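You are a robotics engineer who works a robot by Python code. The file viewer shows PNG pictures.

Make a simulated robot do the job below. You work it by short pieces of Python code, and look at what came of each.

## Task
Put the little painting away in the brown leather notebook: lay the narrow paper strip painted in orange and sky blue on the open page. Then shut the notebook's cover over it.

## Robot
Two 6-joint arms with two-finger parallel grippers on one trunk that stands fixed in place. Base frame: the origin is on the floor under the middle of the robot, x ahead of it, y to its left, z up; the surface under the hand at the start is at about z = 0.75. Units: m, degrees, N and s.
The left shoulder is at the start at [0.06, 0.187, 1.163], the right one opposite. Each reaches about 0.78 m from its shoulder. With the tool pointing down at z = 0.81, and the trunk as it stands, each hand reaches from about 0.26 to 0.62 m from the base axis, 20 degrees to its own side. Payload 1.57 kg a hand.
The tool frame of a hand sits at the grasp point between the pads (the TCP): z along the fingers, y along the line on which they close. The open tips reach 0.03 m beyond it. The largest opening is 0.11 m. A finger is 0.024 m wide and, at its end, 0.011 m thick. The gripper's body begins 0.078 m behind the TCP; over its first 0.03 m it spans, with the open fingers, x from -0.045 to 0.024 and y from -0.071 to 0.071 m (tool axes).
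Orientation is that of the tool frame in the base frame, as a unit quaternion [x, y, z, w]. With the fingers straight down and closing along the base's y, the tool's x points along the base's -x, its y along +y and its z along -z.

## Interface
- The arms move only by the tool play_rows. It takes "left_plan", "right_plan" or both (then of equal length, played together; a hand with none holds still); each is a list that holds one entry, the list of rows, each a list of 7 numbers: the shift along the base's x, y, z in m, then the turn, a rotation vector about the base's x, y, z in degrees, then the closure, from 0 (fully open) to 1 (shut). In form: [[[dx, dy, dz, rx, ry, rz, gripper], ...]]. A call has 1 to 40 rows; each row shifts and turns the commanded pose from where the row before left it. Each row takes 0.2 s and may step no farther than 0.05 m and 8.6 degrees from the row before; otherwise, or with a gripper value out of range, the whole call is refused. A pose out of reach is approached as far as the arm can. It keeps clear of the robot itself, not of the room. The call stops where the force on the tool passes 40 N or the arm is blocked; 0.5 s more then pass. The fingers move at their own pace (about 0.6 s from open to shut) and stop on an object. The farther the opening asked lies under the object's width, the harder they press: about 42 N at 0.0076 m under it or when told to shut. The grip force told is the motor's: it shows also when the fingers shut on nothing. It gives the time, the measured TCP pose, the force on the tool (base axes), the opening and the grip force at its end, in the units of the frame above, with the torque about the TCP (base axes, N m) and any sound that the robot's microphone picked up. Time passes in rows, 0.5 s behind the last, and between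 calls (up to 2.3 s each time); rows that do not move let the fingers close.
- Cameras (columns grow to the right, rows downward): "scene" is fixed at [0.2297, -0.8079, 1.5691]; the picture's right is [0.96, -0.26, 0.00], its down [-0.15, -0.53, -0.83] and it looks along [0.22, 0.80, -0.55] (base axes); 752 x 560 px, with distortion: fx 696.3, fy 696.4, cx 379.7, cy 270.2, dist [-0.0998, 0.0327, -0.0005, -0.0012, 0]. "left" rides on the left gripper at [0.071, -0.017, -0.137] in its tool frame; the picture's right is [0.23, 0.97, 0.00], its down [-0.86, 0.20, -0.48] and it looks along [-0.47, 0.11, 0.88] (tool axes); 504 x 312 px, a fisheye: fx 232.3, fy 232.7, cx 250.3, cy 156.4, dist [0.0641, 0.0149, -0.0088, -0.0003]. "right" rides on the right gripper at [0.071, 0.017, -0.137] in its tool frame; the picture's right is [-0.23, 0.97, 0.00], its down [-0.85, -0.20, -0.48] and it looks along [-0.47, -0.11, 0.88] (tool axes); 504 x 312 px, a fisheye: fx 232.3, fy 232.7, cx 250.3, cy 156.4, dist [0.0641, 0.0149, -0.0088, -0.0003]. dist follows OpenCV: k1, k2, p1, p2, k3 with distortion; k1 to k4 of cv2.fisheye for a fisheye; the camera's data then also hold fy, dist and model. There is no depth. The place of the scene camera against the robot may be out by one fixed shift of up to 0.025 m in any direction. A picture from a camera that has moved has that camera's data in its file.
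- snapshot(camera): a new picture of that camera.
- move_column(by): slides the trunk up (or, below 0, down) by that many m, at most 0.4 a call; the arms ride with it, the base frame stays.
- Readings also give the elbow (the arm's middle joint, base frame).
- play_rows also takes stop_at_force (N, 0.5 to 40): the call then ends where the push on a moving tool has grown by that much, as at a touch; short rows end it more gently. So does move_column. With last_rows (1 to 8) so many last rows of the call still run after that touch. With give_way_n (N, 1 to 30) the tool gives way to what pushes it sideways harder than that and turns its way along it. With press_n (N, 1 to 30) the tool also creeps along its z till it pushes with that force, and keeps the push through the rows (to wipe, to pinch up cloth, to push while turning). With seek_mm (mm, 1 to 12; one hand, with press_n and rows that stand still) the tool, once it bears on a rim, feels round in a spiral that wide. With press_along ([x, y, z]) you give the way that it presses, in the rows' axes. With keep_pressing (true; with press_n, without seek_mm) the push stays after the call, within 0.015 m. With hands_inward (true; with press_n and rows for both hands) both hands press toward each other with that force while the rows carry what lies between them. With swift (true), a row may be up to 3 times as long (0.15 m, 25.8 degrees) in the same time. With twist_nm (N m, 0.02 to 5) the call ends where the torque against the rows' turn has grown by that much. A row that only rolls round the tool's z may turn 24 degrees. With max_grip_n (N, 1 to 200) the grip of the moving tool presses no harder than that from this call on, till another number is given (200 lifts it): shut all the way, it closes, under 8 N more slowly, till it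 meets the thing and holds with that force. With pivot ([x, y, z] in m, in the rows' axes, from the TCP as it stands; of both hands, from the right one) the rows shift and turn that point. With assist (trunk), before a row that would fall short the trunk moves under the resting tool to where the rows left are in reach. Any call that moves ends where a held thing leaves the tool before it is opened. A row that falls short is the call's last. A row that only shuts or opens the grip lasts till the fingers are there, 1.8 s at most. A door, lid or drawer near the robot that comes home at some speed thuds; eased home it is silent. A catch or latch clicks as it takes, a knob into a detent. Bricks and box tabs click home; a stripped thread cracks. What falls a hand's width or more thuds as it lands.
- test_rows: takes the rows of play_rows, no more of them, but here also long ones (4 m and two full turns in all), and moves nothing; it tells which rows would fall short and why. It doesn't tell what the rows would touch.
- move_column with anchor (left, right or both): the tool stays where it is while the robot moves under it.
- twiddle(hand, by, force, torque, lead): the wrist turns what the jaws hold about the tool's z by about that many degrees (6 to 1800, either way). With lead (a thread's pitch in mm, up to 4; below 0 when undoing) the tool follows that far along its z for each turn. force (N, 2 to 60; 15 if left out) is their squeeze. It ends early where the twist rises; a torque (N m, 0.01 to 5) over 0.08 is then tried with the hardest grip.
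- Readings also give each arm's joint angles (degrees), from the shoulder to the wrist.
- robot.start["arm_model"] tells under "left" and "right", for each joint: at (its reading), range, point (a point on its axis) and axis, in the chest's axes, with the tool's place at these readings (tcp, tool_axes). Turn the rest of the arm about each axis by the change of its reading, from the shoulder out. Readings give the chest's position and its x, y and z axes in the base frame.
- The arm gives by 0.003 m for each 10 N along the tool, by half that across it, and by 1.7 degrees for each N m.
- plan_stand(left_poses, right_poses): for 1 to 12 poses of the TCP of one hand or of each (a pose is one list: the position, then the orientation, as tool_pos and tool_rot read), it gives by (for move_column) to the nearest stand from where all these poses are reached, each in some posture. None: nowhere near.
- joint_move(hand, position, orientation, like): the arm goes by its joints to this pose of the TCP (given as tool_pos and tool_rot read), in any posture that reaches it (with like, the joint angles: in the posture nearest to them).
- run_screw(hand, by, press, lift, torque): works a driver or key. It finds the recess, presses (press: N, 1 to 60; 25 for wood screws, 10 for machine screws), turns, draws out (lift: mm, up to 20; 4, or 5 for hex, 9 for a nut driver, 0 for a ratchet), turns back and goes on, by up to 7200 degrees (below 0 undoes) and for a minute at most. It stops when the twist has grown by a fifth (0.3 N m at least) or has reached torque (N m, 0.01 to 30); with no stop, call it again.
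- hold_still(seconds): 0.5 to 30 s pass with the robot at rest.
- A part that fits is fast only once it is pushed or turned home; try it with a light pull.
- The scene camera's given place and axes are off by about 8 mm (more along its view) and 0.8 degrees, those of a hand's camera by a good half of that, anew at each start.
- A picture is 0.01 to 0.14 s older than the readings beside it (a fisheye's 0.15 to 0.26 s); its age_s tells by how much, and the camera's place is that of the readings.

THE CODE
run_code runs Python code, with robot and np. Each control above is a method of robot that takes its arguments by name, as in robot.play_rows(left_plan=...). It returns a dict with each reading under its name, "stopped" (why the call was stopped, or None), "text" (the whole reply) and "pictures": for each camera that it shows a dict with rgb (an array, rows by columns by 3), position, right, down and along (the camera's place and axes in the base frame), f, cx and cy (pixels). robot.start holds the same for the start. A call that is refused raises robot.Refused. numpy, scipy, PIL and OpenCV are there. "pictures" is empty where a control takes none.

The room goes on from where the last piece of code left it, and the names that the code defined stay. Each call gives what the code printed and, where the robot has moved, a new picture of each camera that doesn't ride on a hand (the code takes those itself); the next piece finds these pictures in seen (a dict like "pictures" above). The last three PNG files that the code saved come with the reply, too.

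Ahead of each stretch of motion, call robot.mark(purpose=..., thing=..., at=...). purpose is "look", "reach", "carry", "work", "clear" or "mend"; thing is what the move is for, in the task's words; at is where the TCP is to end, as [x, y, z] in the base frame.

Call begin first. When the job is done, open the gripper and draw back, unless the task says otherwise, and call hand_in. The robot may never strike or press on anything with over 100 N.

Request:
begin()

```text
The code runs in /workdir/runs/start0.
time: 0.0
left_tool_pos: [0.4846, 0.2863, 1.0939]
left_tool_rot: [0.001, 1.0, -0.001, 0.0]
left_wrist_force: [0.9, 0.2, -0.4]
left_torque: [-0.01, -0.01, 0.0]
left_gripper_width: 0.1099
left_finger_force: 0.2
left_joint angles: [13.2, 33.3, 0.0, 74.7, 0.1, 71.9, -13.3]
left_elbow: [0.2398, 0.2297, 1.3844]
right_tool_pos: [0.4844, -0.1315, 1.094]
right_tool_rot: [-0.001, 1.0, 0.0, -0.001]
right_wrist_force: [-0.4, 0.3, -0.3]
right_torque: [0.02, -0.01, 0.0]
right_gripper_width: 0.11
right_finger_force: 0.1
right_joint angles: [-7.4, 31.4, 0.0, 78.0, 0.0, 70.6, 7.4]
right_elbow: [0.2385, -0.1639, 1.3924]
trunk travel left (down, up): [-0.691, 0.299]
chest position: [0.0028, -0.0002, 1.163]
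chest axes: [[1.0, 0.0, -0.0017], [0.0, 1.0, -0.0004], [0.0017, 0.0004, 1.0]]
at 0 s; pictures: scene
```

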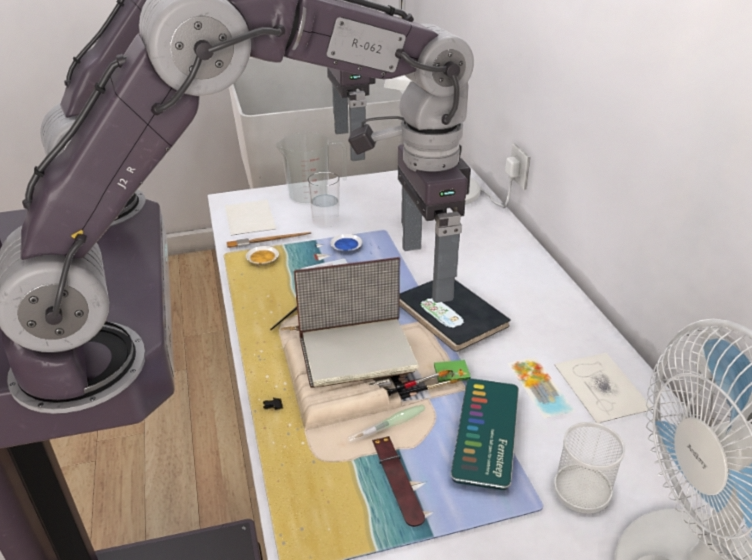

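```python
from PIL import Image
import cv2
def save(p,name,scale=2,crop=None):
    im=Image.fromarray(p['rgb'])
    if crop: im=im.crop(crop)
    im=im.resize((int(im.width*scale),int(im.height*scale)),Image.LANCZOS); im.save(name)
S0=robot.snapshot(camera='scene')['pictures']['scene']
L0=robot.snapshot(camera='left')['pictures']['left']
R0=robot.snapshot(camera='right')['pictures']['right']
save(S0,'s.png',3,(240,220,660,540));save(L0,'l.png',2.5);save(R0,'r.png',2.5)
for p in (S0,L0,R0): print({k:v for k,v in p.items() if k!='rgb'})
print(robot.start['arm_model'])
```

```text
{'position': array([ 0.2297, -0.8079,  1.5691]), 'right': array([ 0.9647, -0.2632,  0.    ]), 'down': array([-0.1457, -0.5341, -0.8328]), 'along': array([ 0.2192,  0.8034, -0.5536]), 'f': 696.3, 'cx': 379.7, 'cy': 270.2, 'fy': 696.4, 'dist': array([-0.0998,  0.0327, -0.0005, -0.0012,  0.    ]), 'model': 'radial', 'age_s': 0.049}
{'position': array([0.413 , 0.2708, 1.231 ]), 'right': array([-2.263e-01,  9.740e-01, -8.000e-04]), 'down': array([0.855 , 0.1991, 0.4789]), 'along': array([ 0.4666,  0.1076, -0.8779]), 'f': 232.3, 'cx': 250.3, 'cy': 156.4, 'fy': 232.7, 'dist': array([ 0.0641,  0.0149, -0.0088, -0.0003]), 'model': 'fisheye', 'age_s': 0.172}
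{'position': array([ 0.4126, -0.116 ,  1.2307]), 'right': array([ 0.2281,  0.9736, -0.0022]), 'down': array([ 0.8555, -0.1994,  0.478 ]), 'along': array([ 0.465 , -0.1109, -0.8784]), 'f': 232.3, 'cx': 250.3, 'cy': 156.4, 'fy': 232.7, 'dist': array([ 0.0641,  0.0149, -0.0088, -0.0003]), 'model': 'fisheye', 'age_s': 0.233}
{'left': {'at': [13.22, 33.32, 0.0, 74.74, 0.05, 71.89, -13.25], 'range': [[-129.0, 129.0], [-18.0, 155.0], [0.0, 0.0], [2.0, 147.0], [-164.0, 164.0], [-55.0, 115.0], [-172.0, 172.0]], 'point': [[0.0582, 0.1869, -0.0995], [0.058, 0.1869, 0.0005], [0.1037, 0.1976, 0.0722], [0.2376, 0.229, 0.2212], [0.3221, 0.2489, 0.2282], [0.4803, 0.286, 0.1755], [0.4805, 0.286, 0.1055]], 'axis': [[-0.0017, -0.0004, 1.0], [-0.2287, 0.9735, 0.0], [0.0, 0.0, 0.0], [-0.2287, 0.9735, 0.0], [-0.9261, -0.2176, 0.3084], [-0.229, 0.9734, -0.0008], [-0.0028, 0.0002, 1.0]], 'slides': [False, False, False, False, False, False, False], 'tcp': [0.481, 0.286, -0.0675], 'tool_axes': [[-1.0, 0.0003, -0.0028], [0.0003, 1.0, -0.0002], [0.0028, -0.0002, -1.0]]}, 'right': {'at': [-7.4, 31.4, 0.0, 77.97, -0.01, 70.58, 7.41], 'range': [[-129.0, 129.0], [-18.0, 155.0], [0.0, 0.0], [2.0, 147.0], [-164.0, 164.0], [-55.0, 115.0], [-172.0, 172.0]], 'point': [[0.0582, -0.1878, -0.0997], [0.058, -0.1879, 0.0003], [0.1022, -0.1822, 0.0736], [0.2335, -0.1651, 0.2271], [0.3197, -0.1539, 0.2321], [0.4797, -0.1331, 0.1757], [0.4799, -0.1331, 0.1057]], 'axis': [[0.0017, 0.0004, -1.0], [-0.1288, 0.9917, 0.0002], [0.0, 0.0, 0.0], [-0.1288, 0.9917, 0.0002], [0.9361, 0.1217, -0.3301], [-0.1289, 0.9917, 0.0001], [0.0025, 0.0004, -1.0]], 'slides': [False, False, False, False, False, False, False], 'tcp': [0.4803, -0.133, -0.0673], 'tool_axes': [[-1.0, 0.0, -0.0025], [0.0, 1.0, 0.0004], [0.0025, 0.0004, -1.0]]}}
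at 0 s; pictures: s.png, l.png, r.png
```

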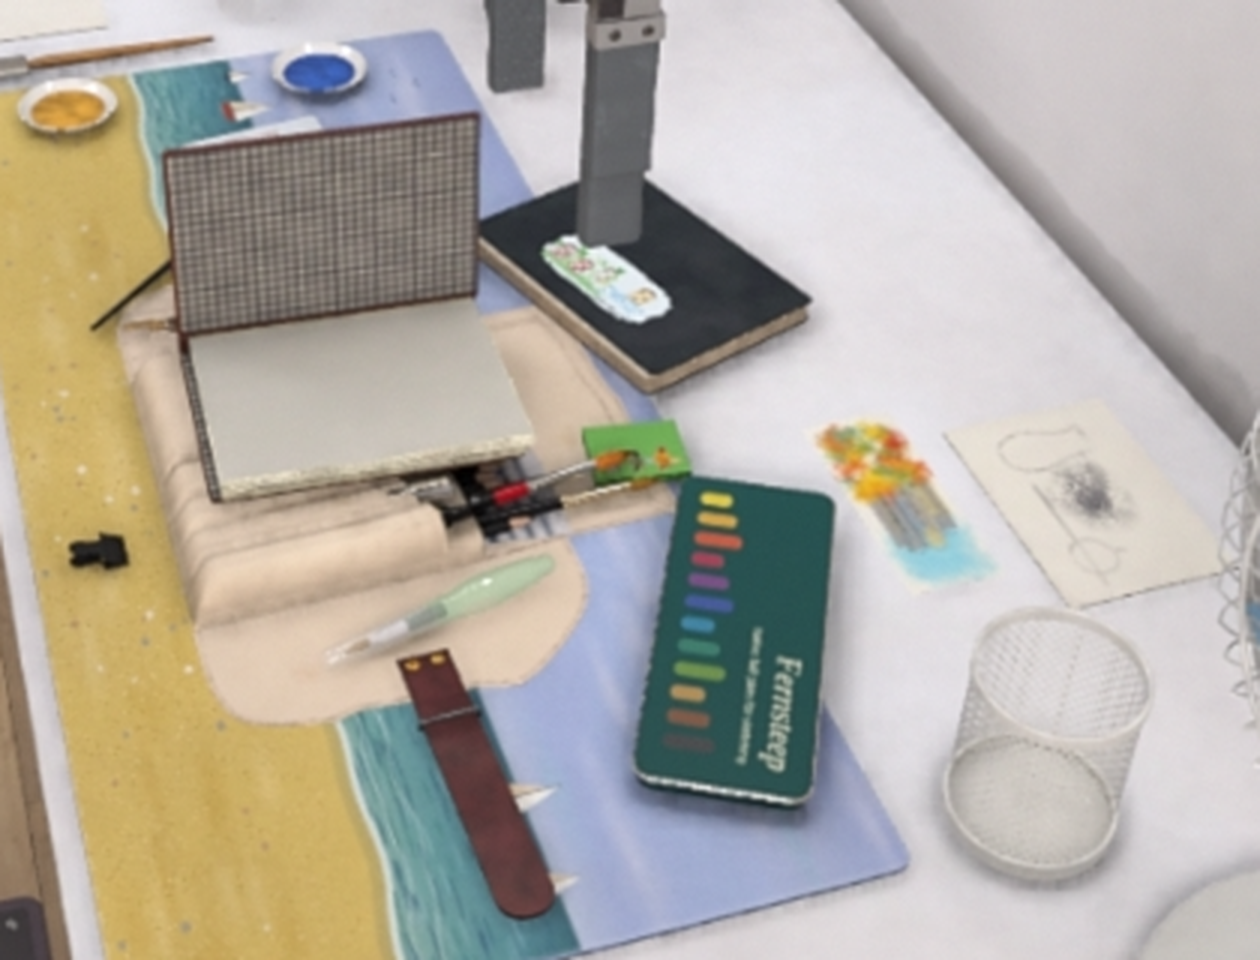

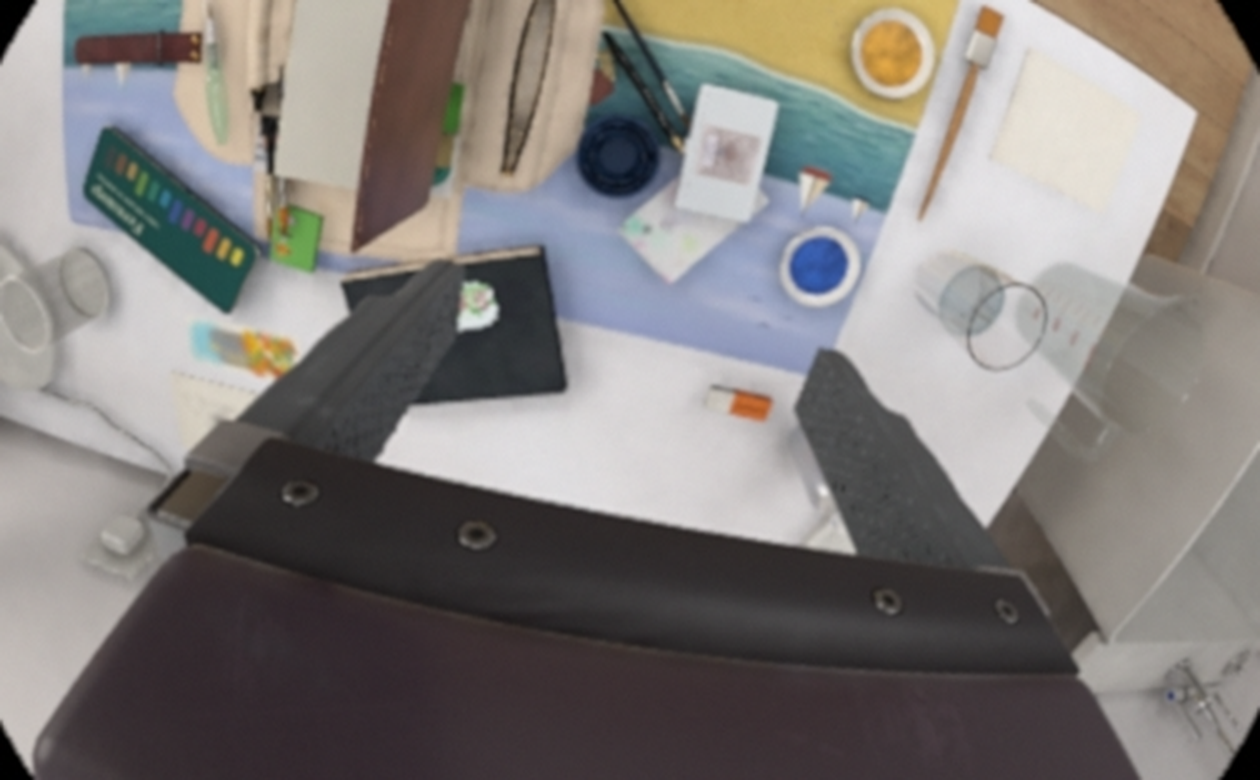

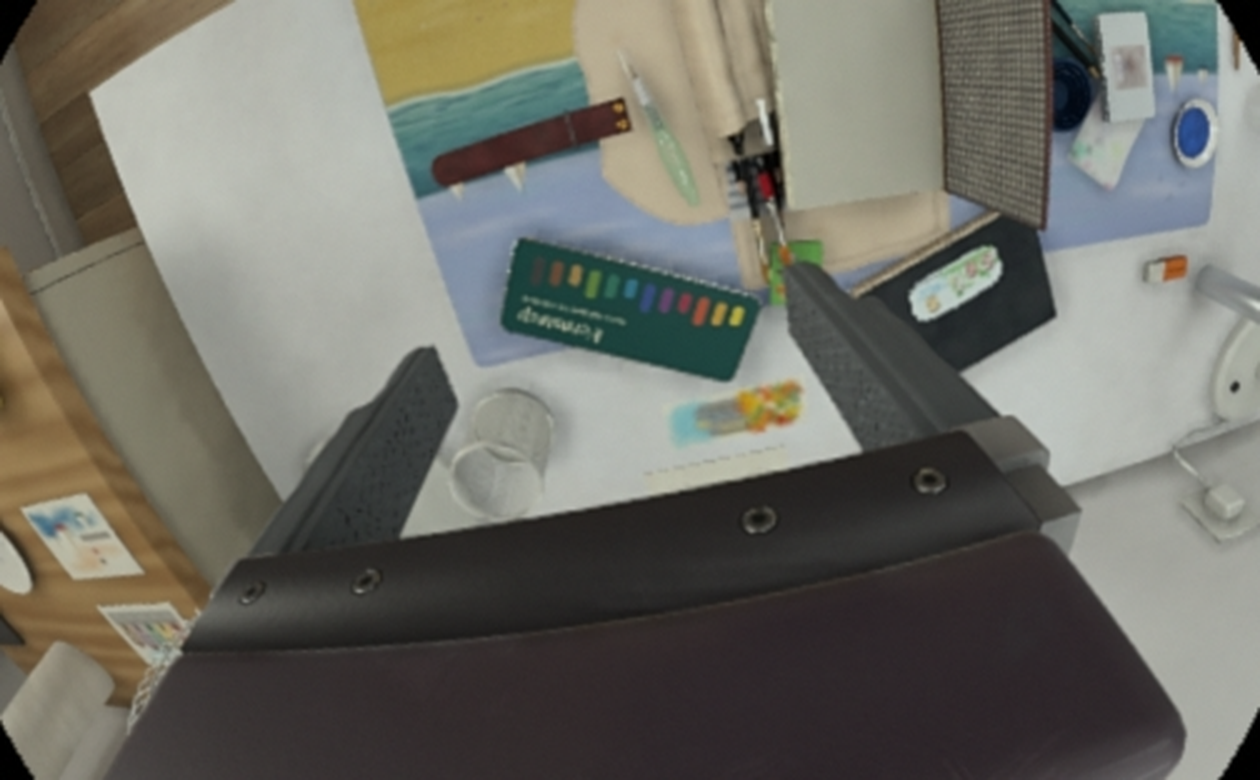

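```python
from scipy.spatial.transform import Rotation as Rot
def Kmat(p): return np.array([[p['f'],0,p['cx']],[0,p['fy'],p['cy']],[0,0,1.]])
def Rm(p):
    M=np.array([p['right'],p['down'],p['along']]).T
    u,s,vt=np.linalg.svd(M); return u@vt
def ray(p,uv):
    pts=np.array(uv,float).reshape(-1,1,2)
    if p['model']=='fisheye': n=cv2.fisheye.undistortPoints(pts,Kmat(p),np.array(p['dist']))
    else: n=cv2.undistortPoints(pts,Kmat(p),np.array(p['dist']))
    n=n.reshape(-1,2); d=np.c_[n,np.ones(len(n))]@Rm(p).T
    return d/np.linalg.norm(d,axis=1)[:,None]
def onz(p,uv,z):
    d=ray(p,uv); o=np.array(p['position']); return o+d*((z-o[2])/d[:,2])[:,None]
def proj(p,P):
    P=np.array(P,float).reshape(-1,3); c=(P-p['position'])@Rm(p)
    if p['model']=='fisheye':
        r=np.hypot(c[:,0],c[:,1]); th=np.arctan2(r,c[:,2]); k=p['dist']
        td=th*(1+k[0]*th**2+k[1]*th**4+k[2]*th**6+k[3]*th**8)
        s=td/np.maximum(r,1e-9)
        return np.c_[p['f']*c[:,0]*s+p['cx'],p['fy']*c[:,1]*s+p['cy']]
    uv,_=cv2.projectPoints(c,np.zeros(3),np.zeros(3),Kmat(p),np.array(p['dist'])); return uv.reshape(-1,2)
def tri(obs):
    A=np.zeros((3,3));b=np.zeros(3)
    for p,uv in obs:
        d=ray(p,uv)[0];M=np.eye(3)-np.outer(d,d);A+=M;b+=M@p['position']
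    X=np.linalg.solve(A,b)
    return X,[np.round(proj(p,X)[0]-np.array(uv),1) for p,uv in obs]
def ortho(p,z,xr,yr,res=0.0005,grid=0.05,name=None):
    xs=np.arange(xr[1],xr[0],-res); ys=np.arange(yr[1],yr[0],-res)
    Y,X=np.meshgrid(ys,xs); P=np.c_[X.ravel(),Y.ravel(),np.full(X.size,z)]
    c=(P-p['position'])@Rm(p)
    if p['model']=='fisheye': uv=proj(p,P)
    else:
        x=c[:,0]/c[:,2];y=c[:,1]/c[:,2];k1,k2,p1,p2,k3=p['dist'];r2=x*x+y*y;f=1+k1*r2+k2*r2**2+k3*r2**3
        uv=np.c_[p['f']*(x*f+2*p1*x*y+p2*(r2+2*x*x))+p['cx'],p['fy']*(y*f+p1*(r2+2*y*y)+2*p2*x*y)+p['cy']]
    uv=uv.reshape(*X.shape,2).astype(np.float32)
    im=cv2.remap(p['rgb'],uv[...,0],uv[...,1],cv2.INTER_CUBIC).copy()
    if grid:
        for gx in np.arange(np.ceil(xr[0]/grid)*grid,xr[1],grid):
            r=int((xr[1]-gx)/res); cv2.putText(im,'x%.2f'%gx,(2,r+4),0,0.4,(255,0,0),1)
            for gy in np.arange(np.ceil(yr[0]/grid)*grid,yr[1],grid):
                cc=int((yr[1]-gy)/res); cv2.drawMarker(im,(cc,r),(255,0,0),cv2.MARKER_CROSS,6,1)
        for gy in np.arange(np.ceil(yr[0]/grid)*grid,yr[1],grid):
            cc=int((yr[1]-gy)/res); cv2.putText(im,'%.2f'%gy,(cc-15,12),0,0.4,(255,0,0),1)
    if name: Image.fromarray(im).save(name)
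    return im
ortho(S0,0.75,(0.2,0.85),(-0.35,0.35),0.0006,name='os.png')
ortho(R0,0.75,(0.2,0.85),(-0.35,0.35),0.0006,name='or.png')
save(S0,'s.png',8,(490,340,660,440))
```

```text
at 0 s; pictures: os.png, or.png, s.png
```

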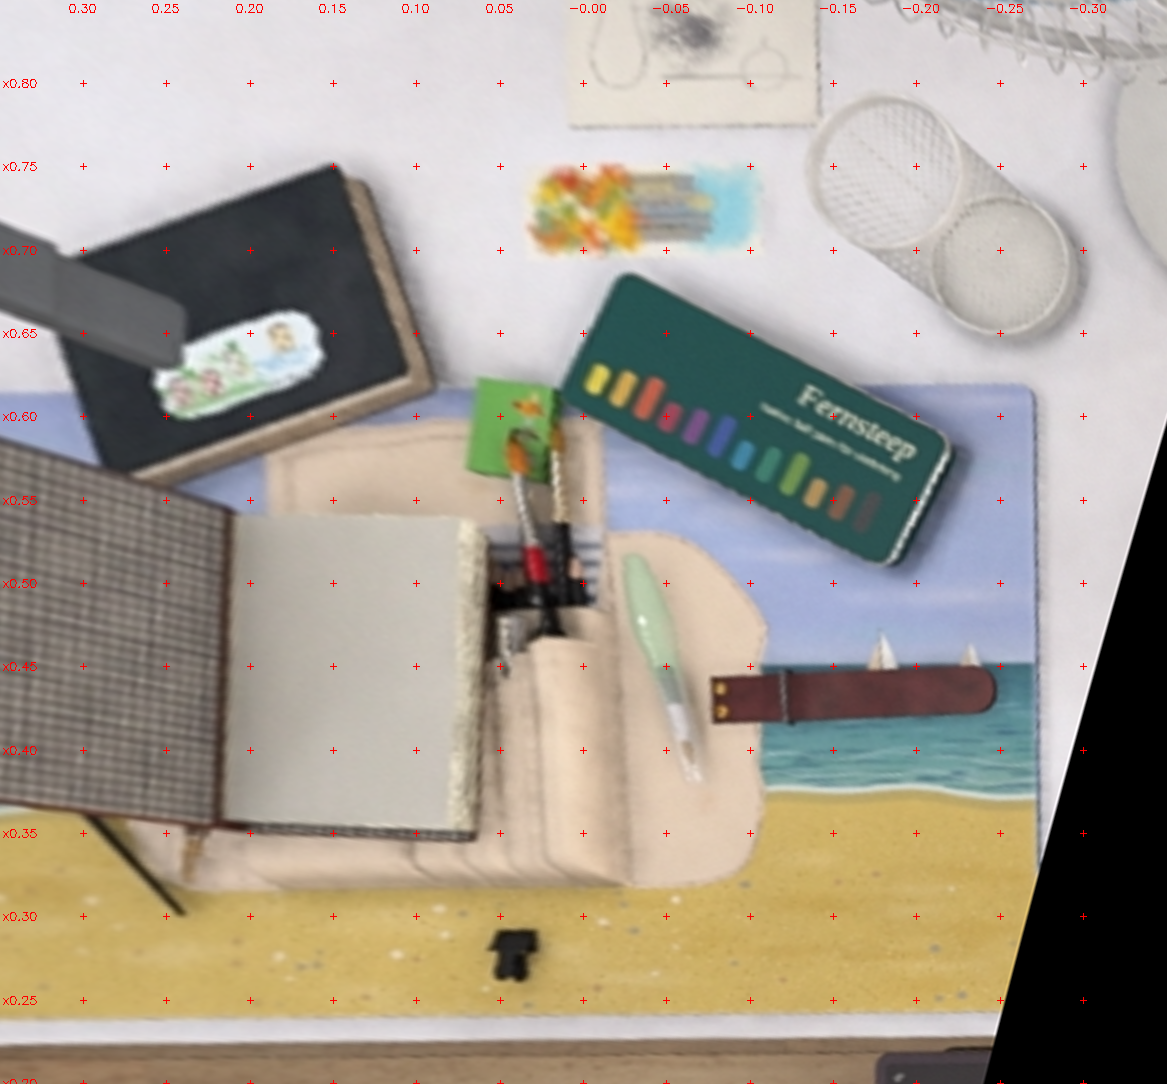

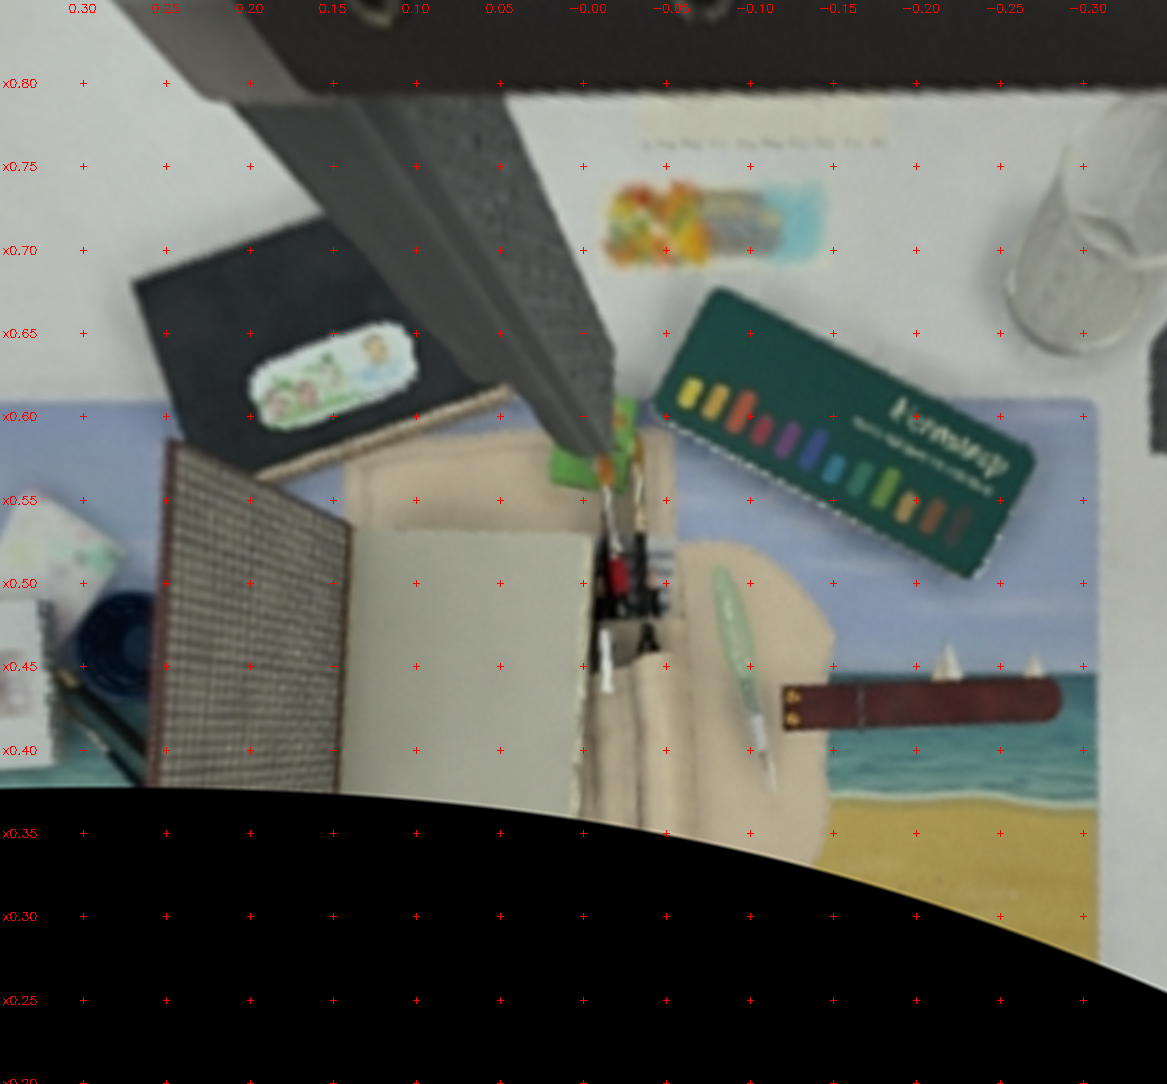

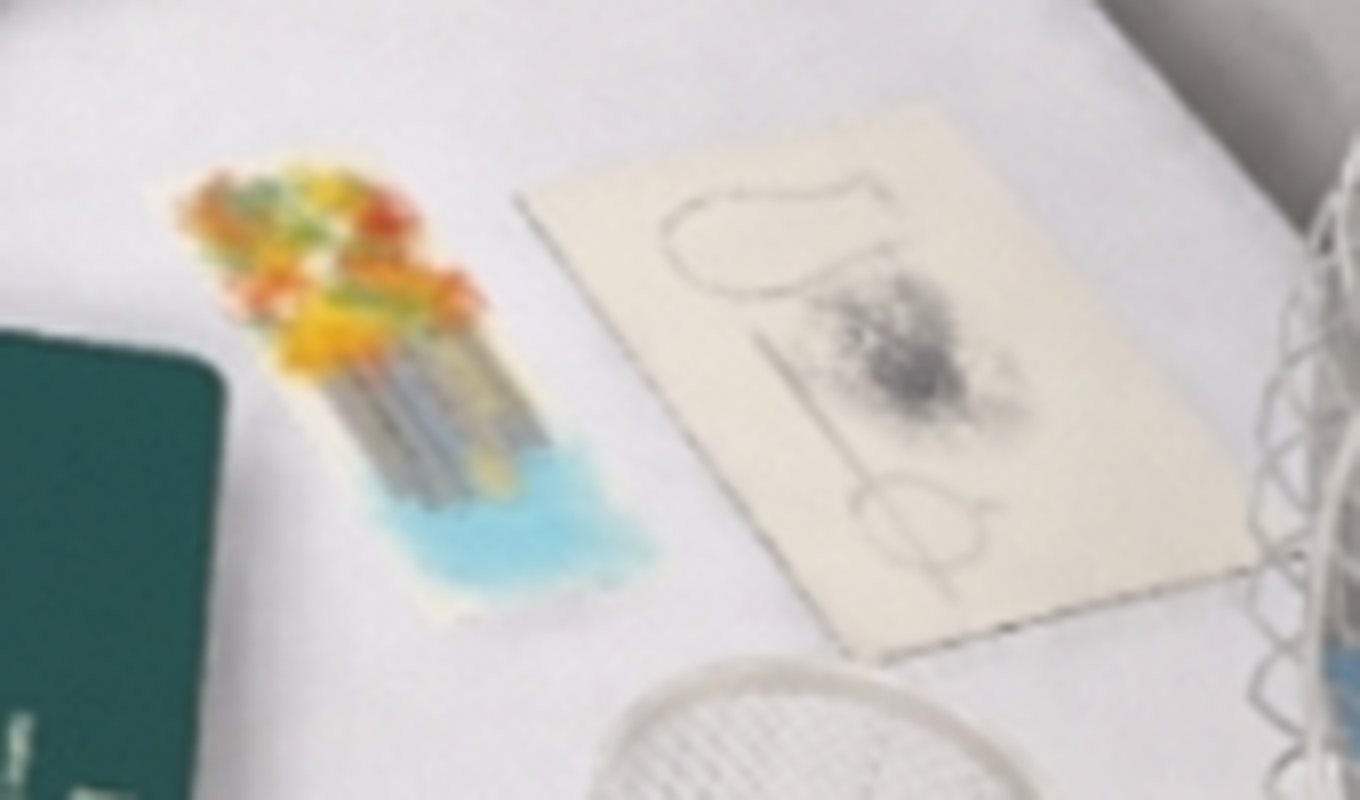

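```python
def avgsnap(cam,n=6):
    ps=[robot.snapshot(camera=cam)['pictures'][cam] for _ in range(n)]
    p=dict(ps[-1]); p['rgb']=np.mean([q['rgb'].astype(float) for q in ps],0).round().astype(np.uint8); return p
S0=avgsnap('scene');L0=avgsnap('left');R0=avgsnap('right')
ortho(L0,0.75,(0.2,0.85),(-0.35,0.35),0.0006,name='ol.png')
save(R0,'r.png',10,(250,135,350,200))
save(S0,'s.png',7,(265,240,450,410))
```

```text
at 0 s; pictures: ol.png, r.png, s.png
```

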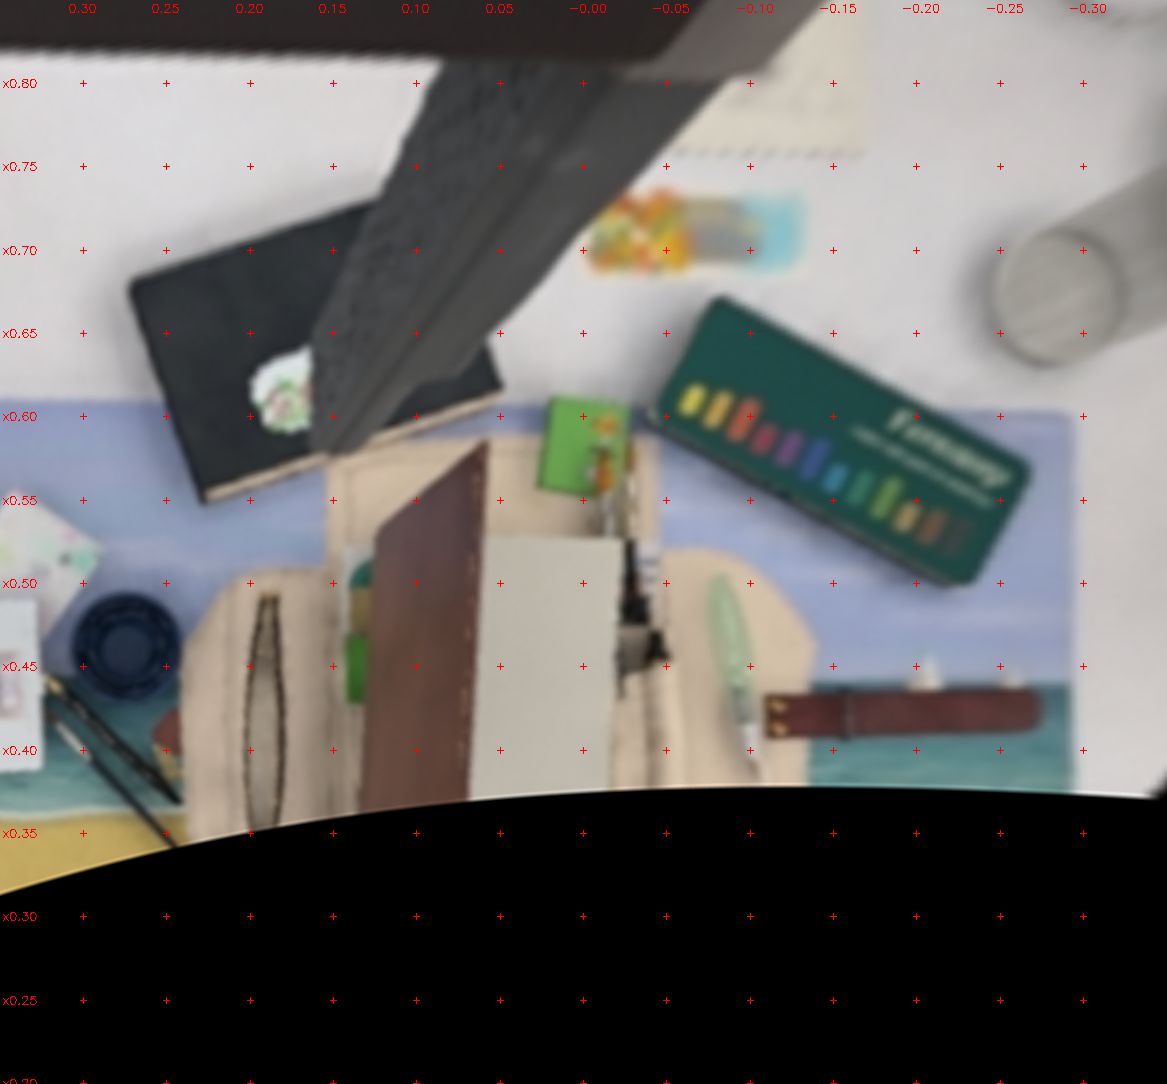

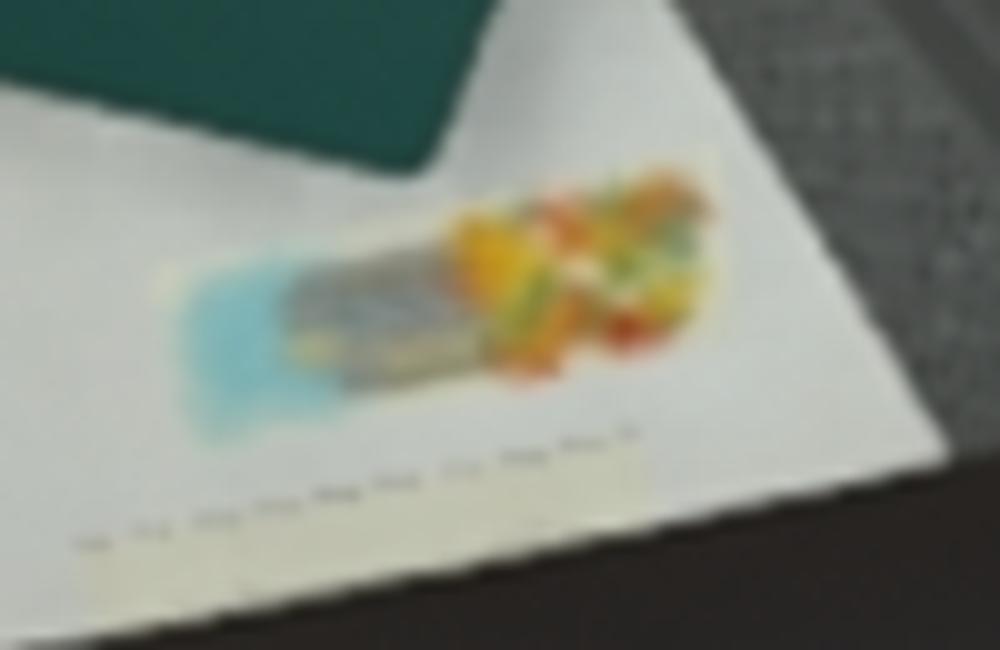

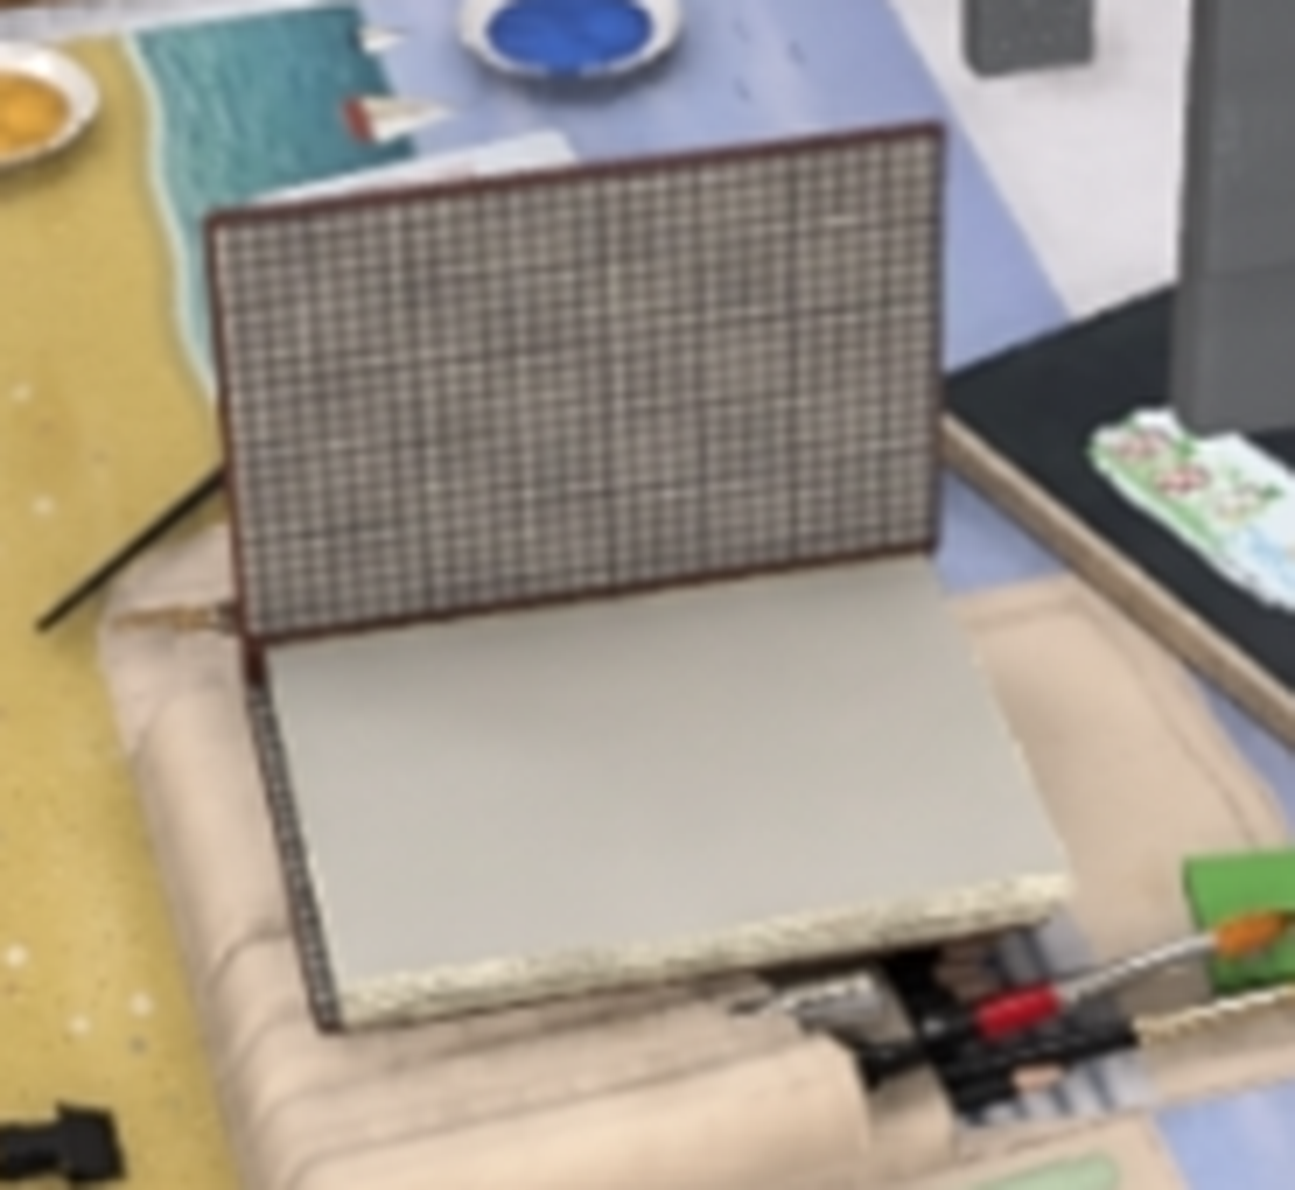

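```python
def enh(p,crop,scale,lo,hi,name):
    a=p['rgb'][crop[1]:crop[3],crop[0]:crop[2]].astype(float)
    a=np.clip((a-lo)/(hi-lo),0,1)*255
    Image.fromarray(a.astype(np.uint8)).resize((a.shape[1]*scale,a.shape[0]*scale),Image.BICUBIC).save(name)
enh(S0,(495,345,595,430),12,185,240,'s.png')
enh(R0,(255,140,335,190),14,155,205,'r.png')
def toolR(az,tilt,roll=0):
    # az: heading of the lean; tilt: lean outward from straight down; roll about tool z
    R=Rot.from_euler('z',az,degrees=True)*Rot.from_euler('y',-tilt,degrees=True)*Rot.from_quat([0,1,0,0])*Rot.from_euler('z',roll,degrees=True)
    return R
for tilt in (0,15,20,25,30,35,40,45,50):
  for az in (0,10):
    R=toolR(az,tilt); tip=np.array([0.712,-0.075,0.75]); 
    P=tip-R.apply([0.012,0,0.03])
    try:
        r=robot.plan_stand(right_poses=[list(P)+list(R.as_quat())]); print(tilt,az,P.round(3),r['text'])
    except Exception as e: print(tilt,az,e)
```

```text
0 0 [ 0.724 -0.075  0.78 ] by: None
0 10 [ 0.724 -0.073  0.78 ] by: None
15 0 [ 0.716 -0.075  0.782] by: None
15 10 [ 0.716 -0.074  0.782] by: None
20 0 [ 0.713 -0.075  0.782] by: None
20 10 [ 0.713 -0.075  0.782] by: None
25 0 [ 0.71  -0.075  0.782] by: None
25 10 [ 0.71  -0.075  0.782] by: None
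30 0 [ 0.707 -0.075  0.782] by: None
30 10 [ 0.707 -0.076  0.782] by: None
35 0 [ 0.705 -0.075  0.781] by: None
35 10 [ 0.705 -0.076  0.781] by: None
40 0 [ 0.702 -0.075  0.781] by: -0.2
40 10 [ 0.702 -0.077  0.781] by: -0.2
45 0 [ 0.699 -0.075  0.78 ] by: -0.2
45 10 [ 0.699 -0.077  0.78 ] by: -0.2
50 0 [ 0.697 -0.075  0.778] by: -0.2
50 10 [ 0.697 -0.078  0.778] by: -0.2
at 0 s; pictures: scene, s.png, r.png
```

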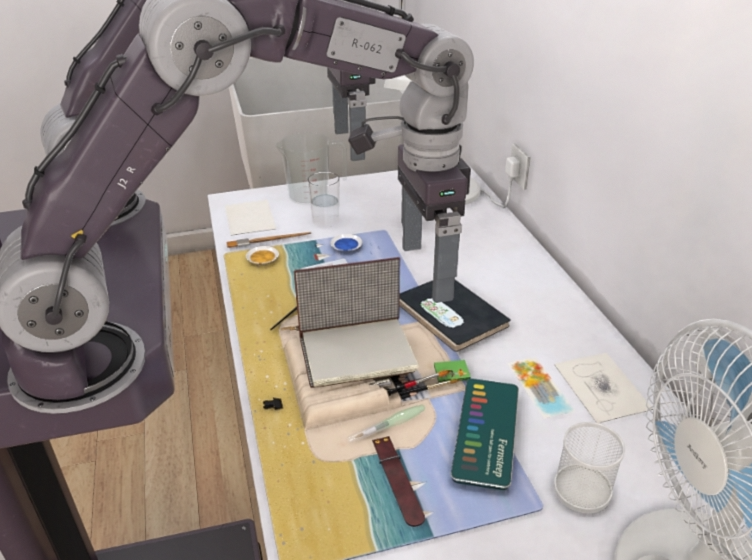

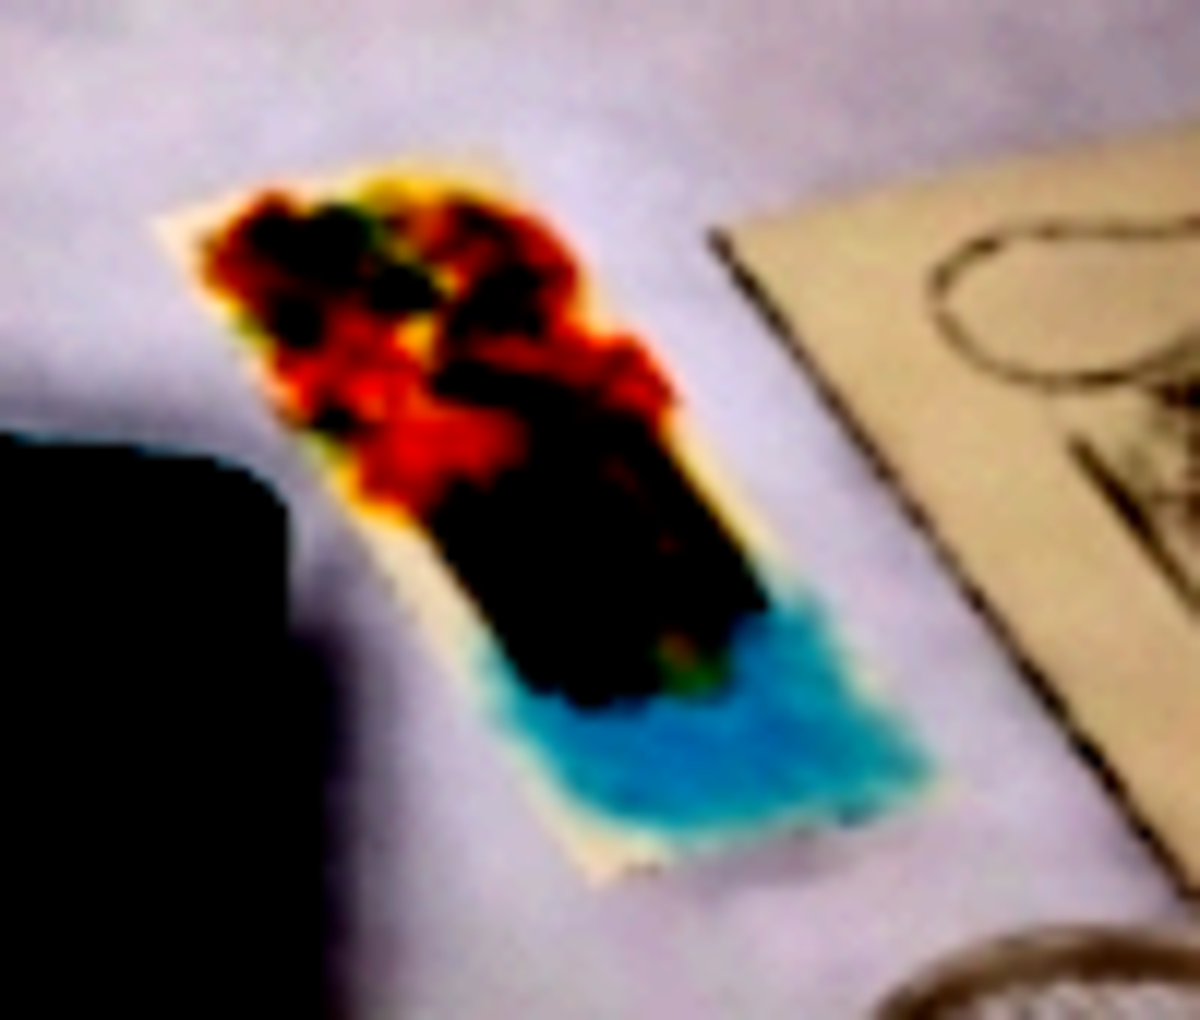

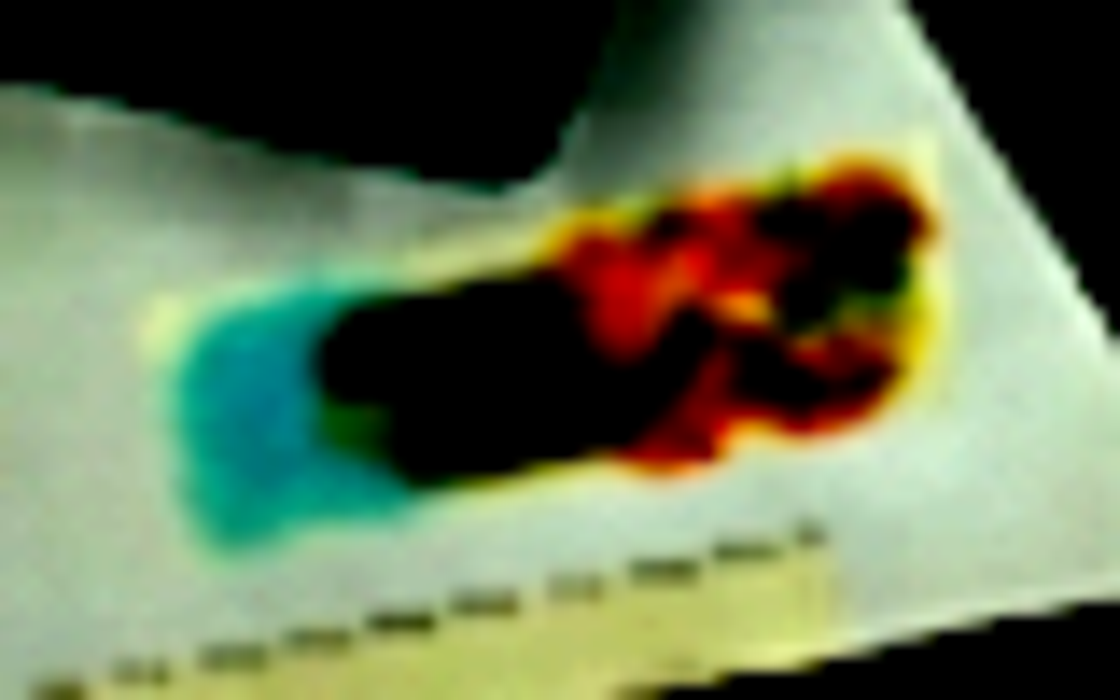

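```python
from scipy.optimize import least_squares
AM=robot.start['arm_model']
print([k for k in robot.start.keys()])
CH0=np.array([0.0028,-0.0002,1.163]); CA=np.array([[1.0,0.0,-0.0017],[0.0,1.0,-0.0004],[0.0017,0.0004,1.0]]).T
def fk(h,q,col=0,pts=False):
    m=AM[h]; R=np.eye(3); t=np.zeros(3); out=[]
    for i in range(7):
        p=np.array(m['point'][i]);a=np.array(m['axis'][i]); out.append(R@p+t)
        if np.linalg.norm(a)<.5: continue
        Ri=Rot.from_rotvec(a/np.linalg.norm(a)*np.radians(q[i]-m['at'][i])).as_matrix()
        t=R@(p-Ri@p)+t; R=R@Ri
    o=CH0+[0,0,col]
    P=CA@(R@np.array(m['tcp'])+t)+o; Rt=CA@R@np.array(m['tool_axes']).T
    if pts: return P,Rot.from_matrix(Rt),np.array(out)@CA.T+o
    return P,Rot.from_matrix(Rt)
def ik(h,P,R,col,q0=None):
    m=AM[h]; idx=[0,1,3,4,5,6]; q0=np.array(m['at'] if q0 is None else q0,float)
    lo=np.array(m['range'])[idx,0];hi=np.array(m['range'])[idx,1]
    def f(x):
        q=q0.copy();q[idx]=x;p,r=fk(h,q,col); return np.r_[(p-P)*1000,(r*R.inv()).as_rotvec()*200]
    s=least_squares(f,np.clip(q0[idx],lo+.1,hi-.1),bounds=(lo,hi)); q=q0.copy();q[idx]=s.x
    return q,np.linalg.norm(s.fun)
for col in (-0.15,-0.2):
  for tilt in (30,33,36,40,45):
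    R=toolR(0,tilt); P=np.array([0.712,-0.075,0.75])-R.apply([0.012,0,0.03])
    q,e=ik('right',P,R,col); print(col,tilt,q.round(0),round(e,1))
# notebook
def o2uv(p,c,r,z=0.75): return proj(p,[0.85-r*0.0006,0.35-c*0.0006,z])[0]
def sc(u,v): return (265+(u+.5)/7-.5,240+(v+.5)/7-.5)
print('cover far top',tri([(L0,o2uv(L0,487,441)),(R0,o2uv(R0,173,440))]), onz(S0,sc(942,122),0.9))
print('page far right',tri([(L0,o2uv(L0,623,540)),(R0,o2uv(R0,585,535))]))
print('hinge far',tri([(L0,o2uv(L0,378,530)),(R0,o2uv(R0,350,526))]))
print('stud',tri([(L0,o2uv(L0,778,706)),(R0,o2uv(R0,793,697))]))
print('mat corner',tri([(L0,o2uv(L0,1075,411)),(R0,o2uv(R0,1098,398))]))
print('sail',tri([(L0,o2uv(L0,928,677)),(R0,o2uv(R0,947,668))]))
print('black book corner',tri([(L0,o2uv(L0,128,283)),(R0,o2uv(R0,132,283))]))
print('trunk plate',onz(S0,[(173,390),(165,300),(158,205)],1.0),onz(S0,[(173,390)],0.95))
```

```text
['stopped', 'text', 'time', 'left_tool_pos', 'left_tool_rot', 'left_wrist_force', 'left_torque', 'left_gripper_width', 'left_finger_force', 'left_joint angles', 'left_elbow', 'right_tool_pos', 'right_tool_rot', 'right_wrist_force', 'right_torque', 'right_gripper_width', 'right_finger_force', 'right_joint angles', 'right_elbow', 'trunk travel left (down, up)', 'chest position', 'chest axes', 'pictures', 'arm_model']
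-0.15 30 [-12.  79.   0.  28.  -9.  44.  17.] 0.0
-0.15 33 [-12.  73.   0.  42. -12.  33.  21.] 0.0
-0.15 36 [-13.  70.   0.  51. -18.  25.  27.] 0.0
-0.15 40 [-13.  68.   0.  59. -32.  16.  41.] 0.0
-0.15 45 [-14.  66.   0.  67. -76.  10.  85.] 0.0
-0.2 30 [-12.  74.   0.  27.  -8.  50.  16.] 0.0
-0.2 33 [-12.  68.   0.  42. -11.  38.  19.] 0.0
-0.2 36 [-13.  64.   0.  51. -15.  30.  24.] 0.0
-0.2 40 [-13.  61.   0.  60. -24.  21.  33.] 0.0
-0.2 45 [-14.  59.   0.  69. -52.  12.  62.] 0.0
cover far top (array([0.52907653, 0.12751714, 0.90747455]), [array([-0. ,  0.1]), array([-0. , -0.1])]) [[0.53936428 0.19507749 0.9       ]]
page far right (array([ 0.52107368, -0.00750893,  0.77693574]), [array([-0.1,  0.6]), array([-0.1, -0.7])])
hinge far (array([0.52820138, 0.12923512, 0.76996007]), [array([-0.1,  0.5]), array([-0.1, -0.5])])
stud (array([ 0.42948014, -0.12598422,  0.7387667 ]), [array([-0.1,  1.2]), array([-0.3, -1.3])])
mat corner (array([ 0.61321299, -0.31401647,  0.73535074]), [array([-0.3,  1.3]), array([-0.3, -1.5])])
sail (array([ 0.44749103, -0.22112057,  0.73584083]), [array([-0.1,  1.1]), array([-0.3, -1.3])])
black book corner (array([0.6818694 , 0.27321498, 0.74699801]), [array([-0.,  0.]), array([-0., -0.])])
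trunk plate [[ 0.1518275  -0.16471195  1.        ]
 [ 0.14562848  0.02429686  1.        ]
 [ 0.13724954  0.31674114  1.        ]] [[ 0.14498578 -0.10820272  0.95      ]]
at 0 s; pictures: none, as the robot has not moved
```

```python
robot.mark(purpose='reach',thing='narrow paper strip painted in orange and sky blue',at=[0.705,-0.075,0.78])
r=robot.move_column(by=-0.18); print(r['text']); last=r
S1=avgsnap('scene');L1=avgsnap('left');R1=avgsnap('right')
save(L1,'l.png',2.5);save(R1,'r.png',2.5)
```

```text
time: 2.8
left_tool_pos: [0.4861, 0.2869, 0.9141]
left_tool_rot: [0.001, 1.0, -0.001, -0.001]
left_wrist_force: [-0.8, 0.2, 0.0]
left_torque: [-0.03, 0.01, 0.03]
left_gripper_width: 0.1099
left_finger_force: 0.0
left_joint angles: [13.2, 33.4, 0.0, 74.6, 0.1, 72.1, -13.2]
left_elbow: [0.2399, 0.2312, 1.2054]
right_tool_pos: [0.4838, -0.1324, 0.914]
right_tool_rot: [-0.001, 1.0, 0.0, 0.0]
right_wrist_force: [-0.3, -0.2, 0.0]
right_torque: [0.02, 0.0, 0.0]
right_gripper_width: 0.11
right_finger_force: 0.0
right_joint angles: [-7.4, 31.4, 0.0, 77.9, 0.0, 70.7, 7.4]
right_elbow: [0.2361, -0.1627, 1.2092]
trunk travel left (down, up): [-0.511, 0.479]
chest position: [0.0027, 0.0002, 0.9832]
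chest axes: [[1.0, 0.0, -0.0016], [0.0, 1.0, -0.0004], [0.0016, 0.0004, 1.0]]
at 3 s; pictures: scene, l.png, r.png
```

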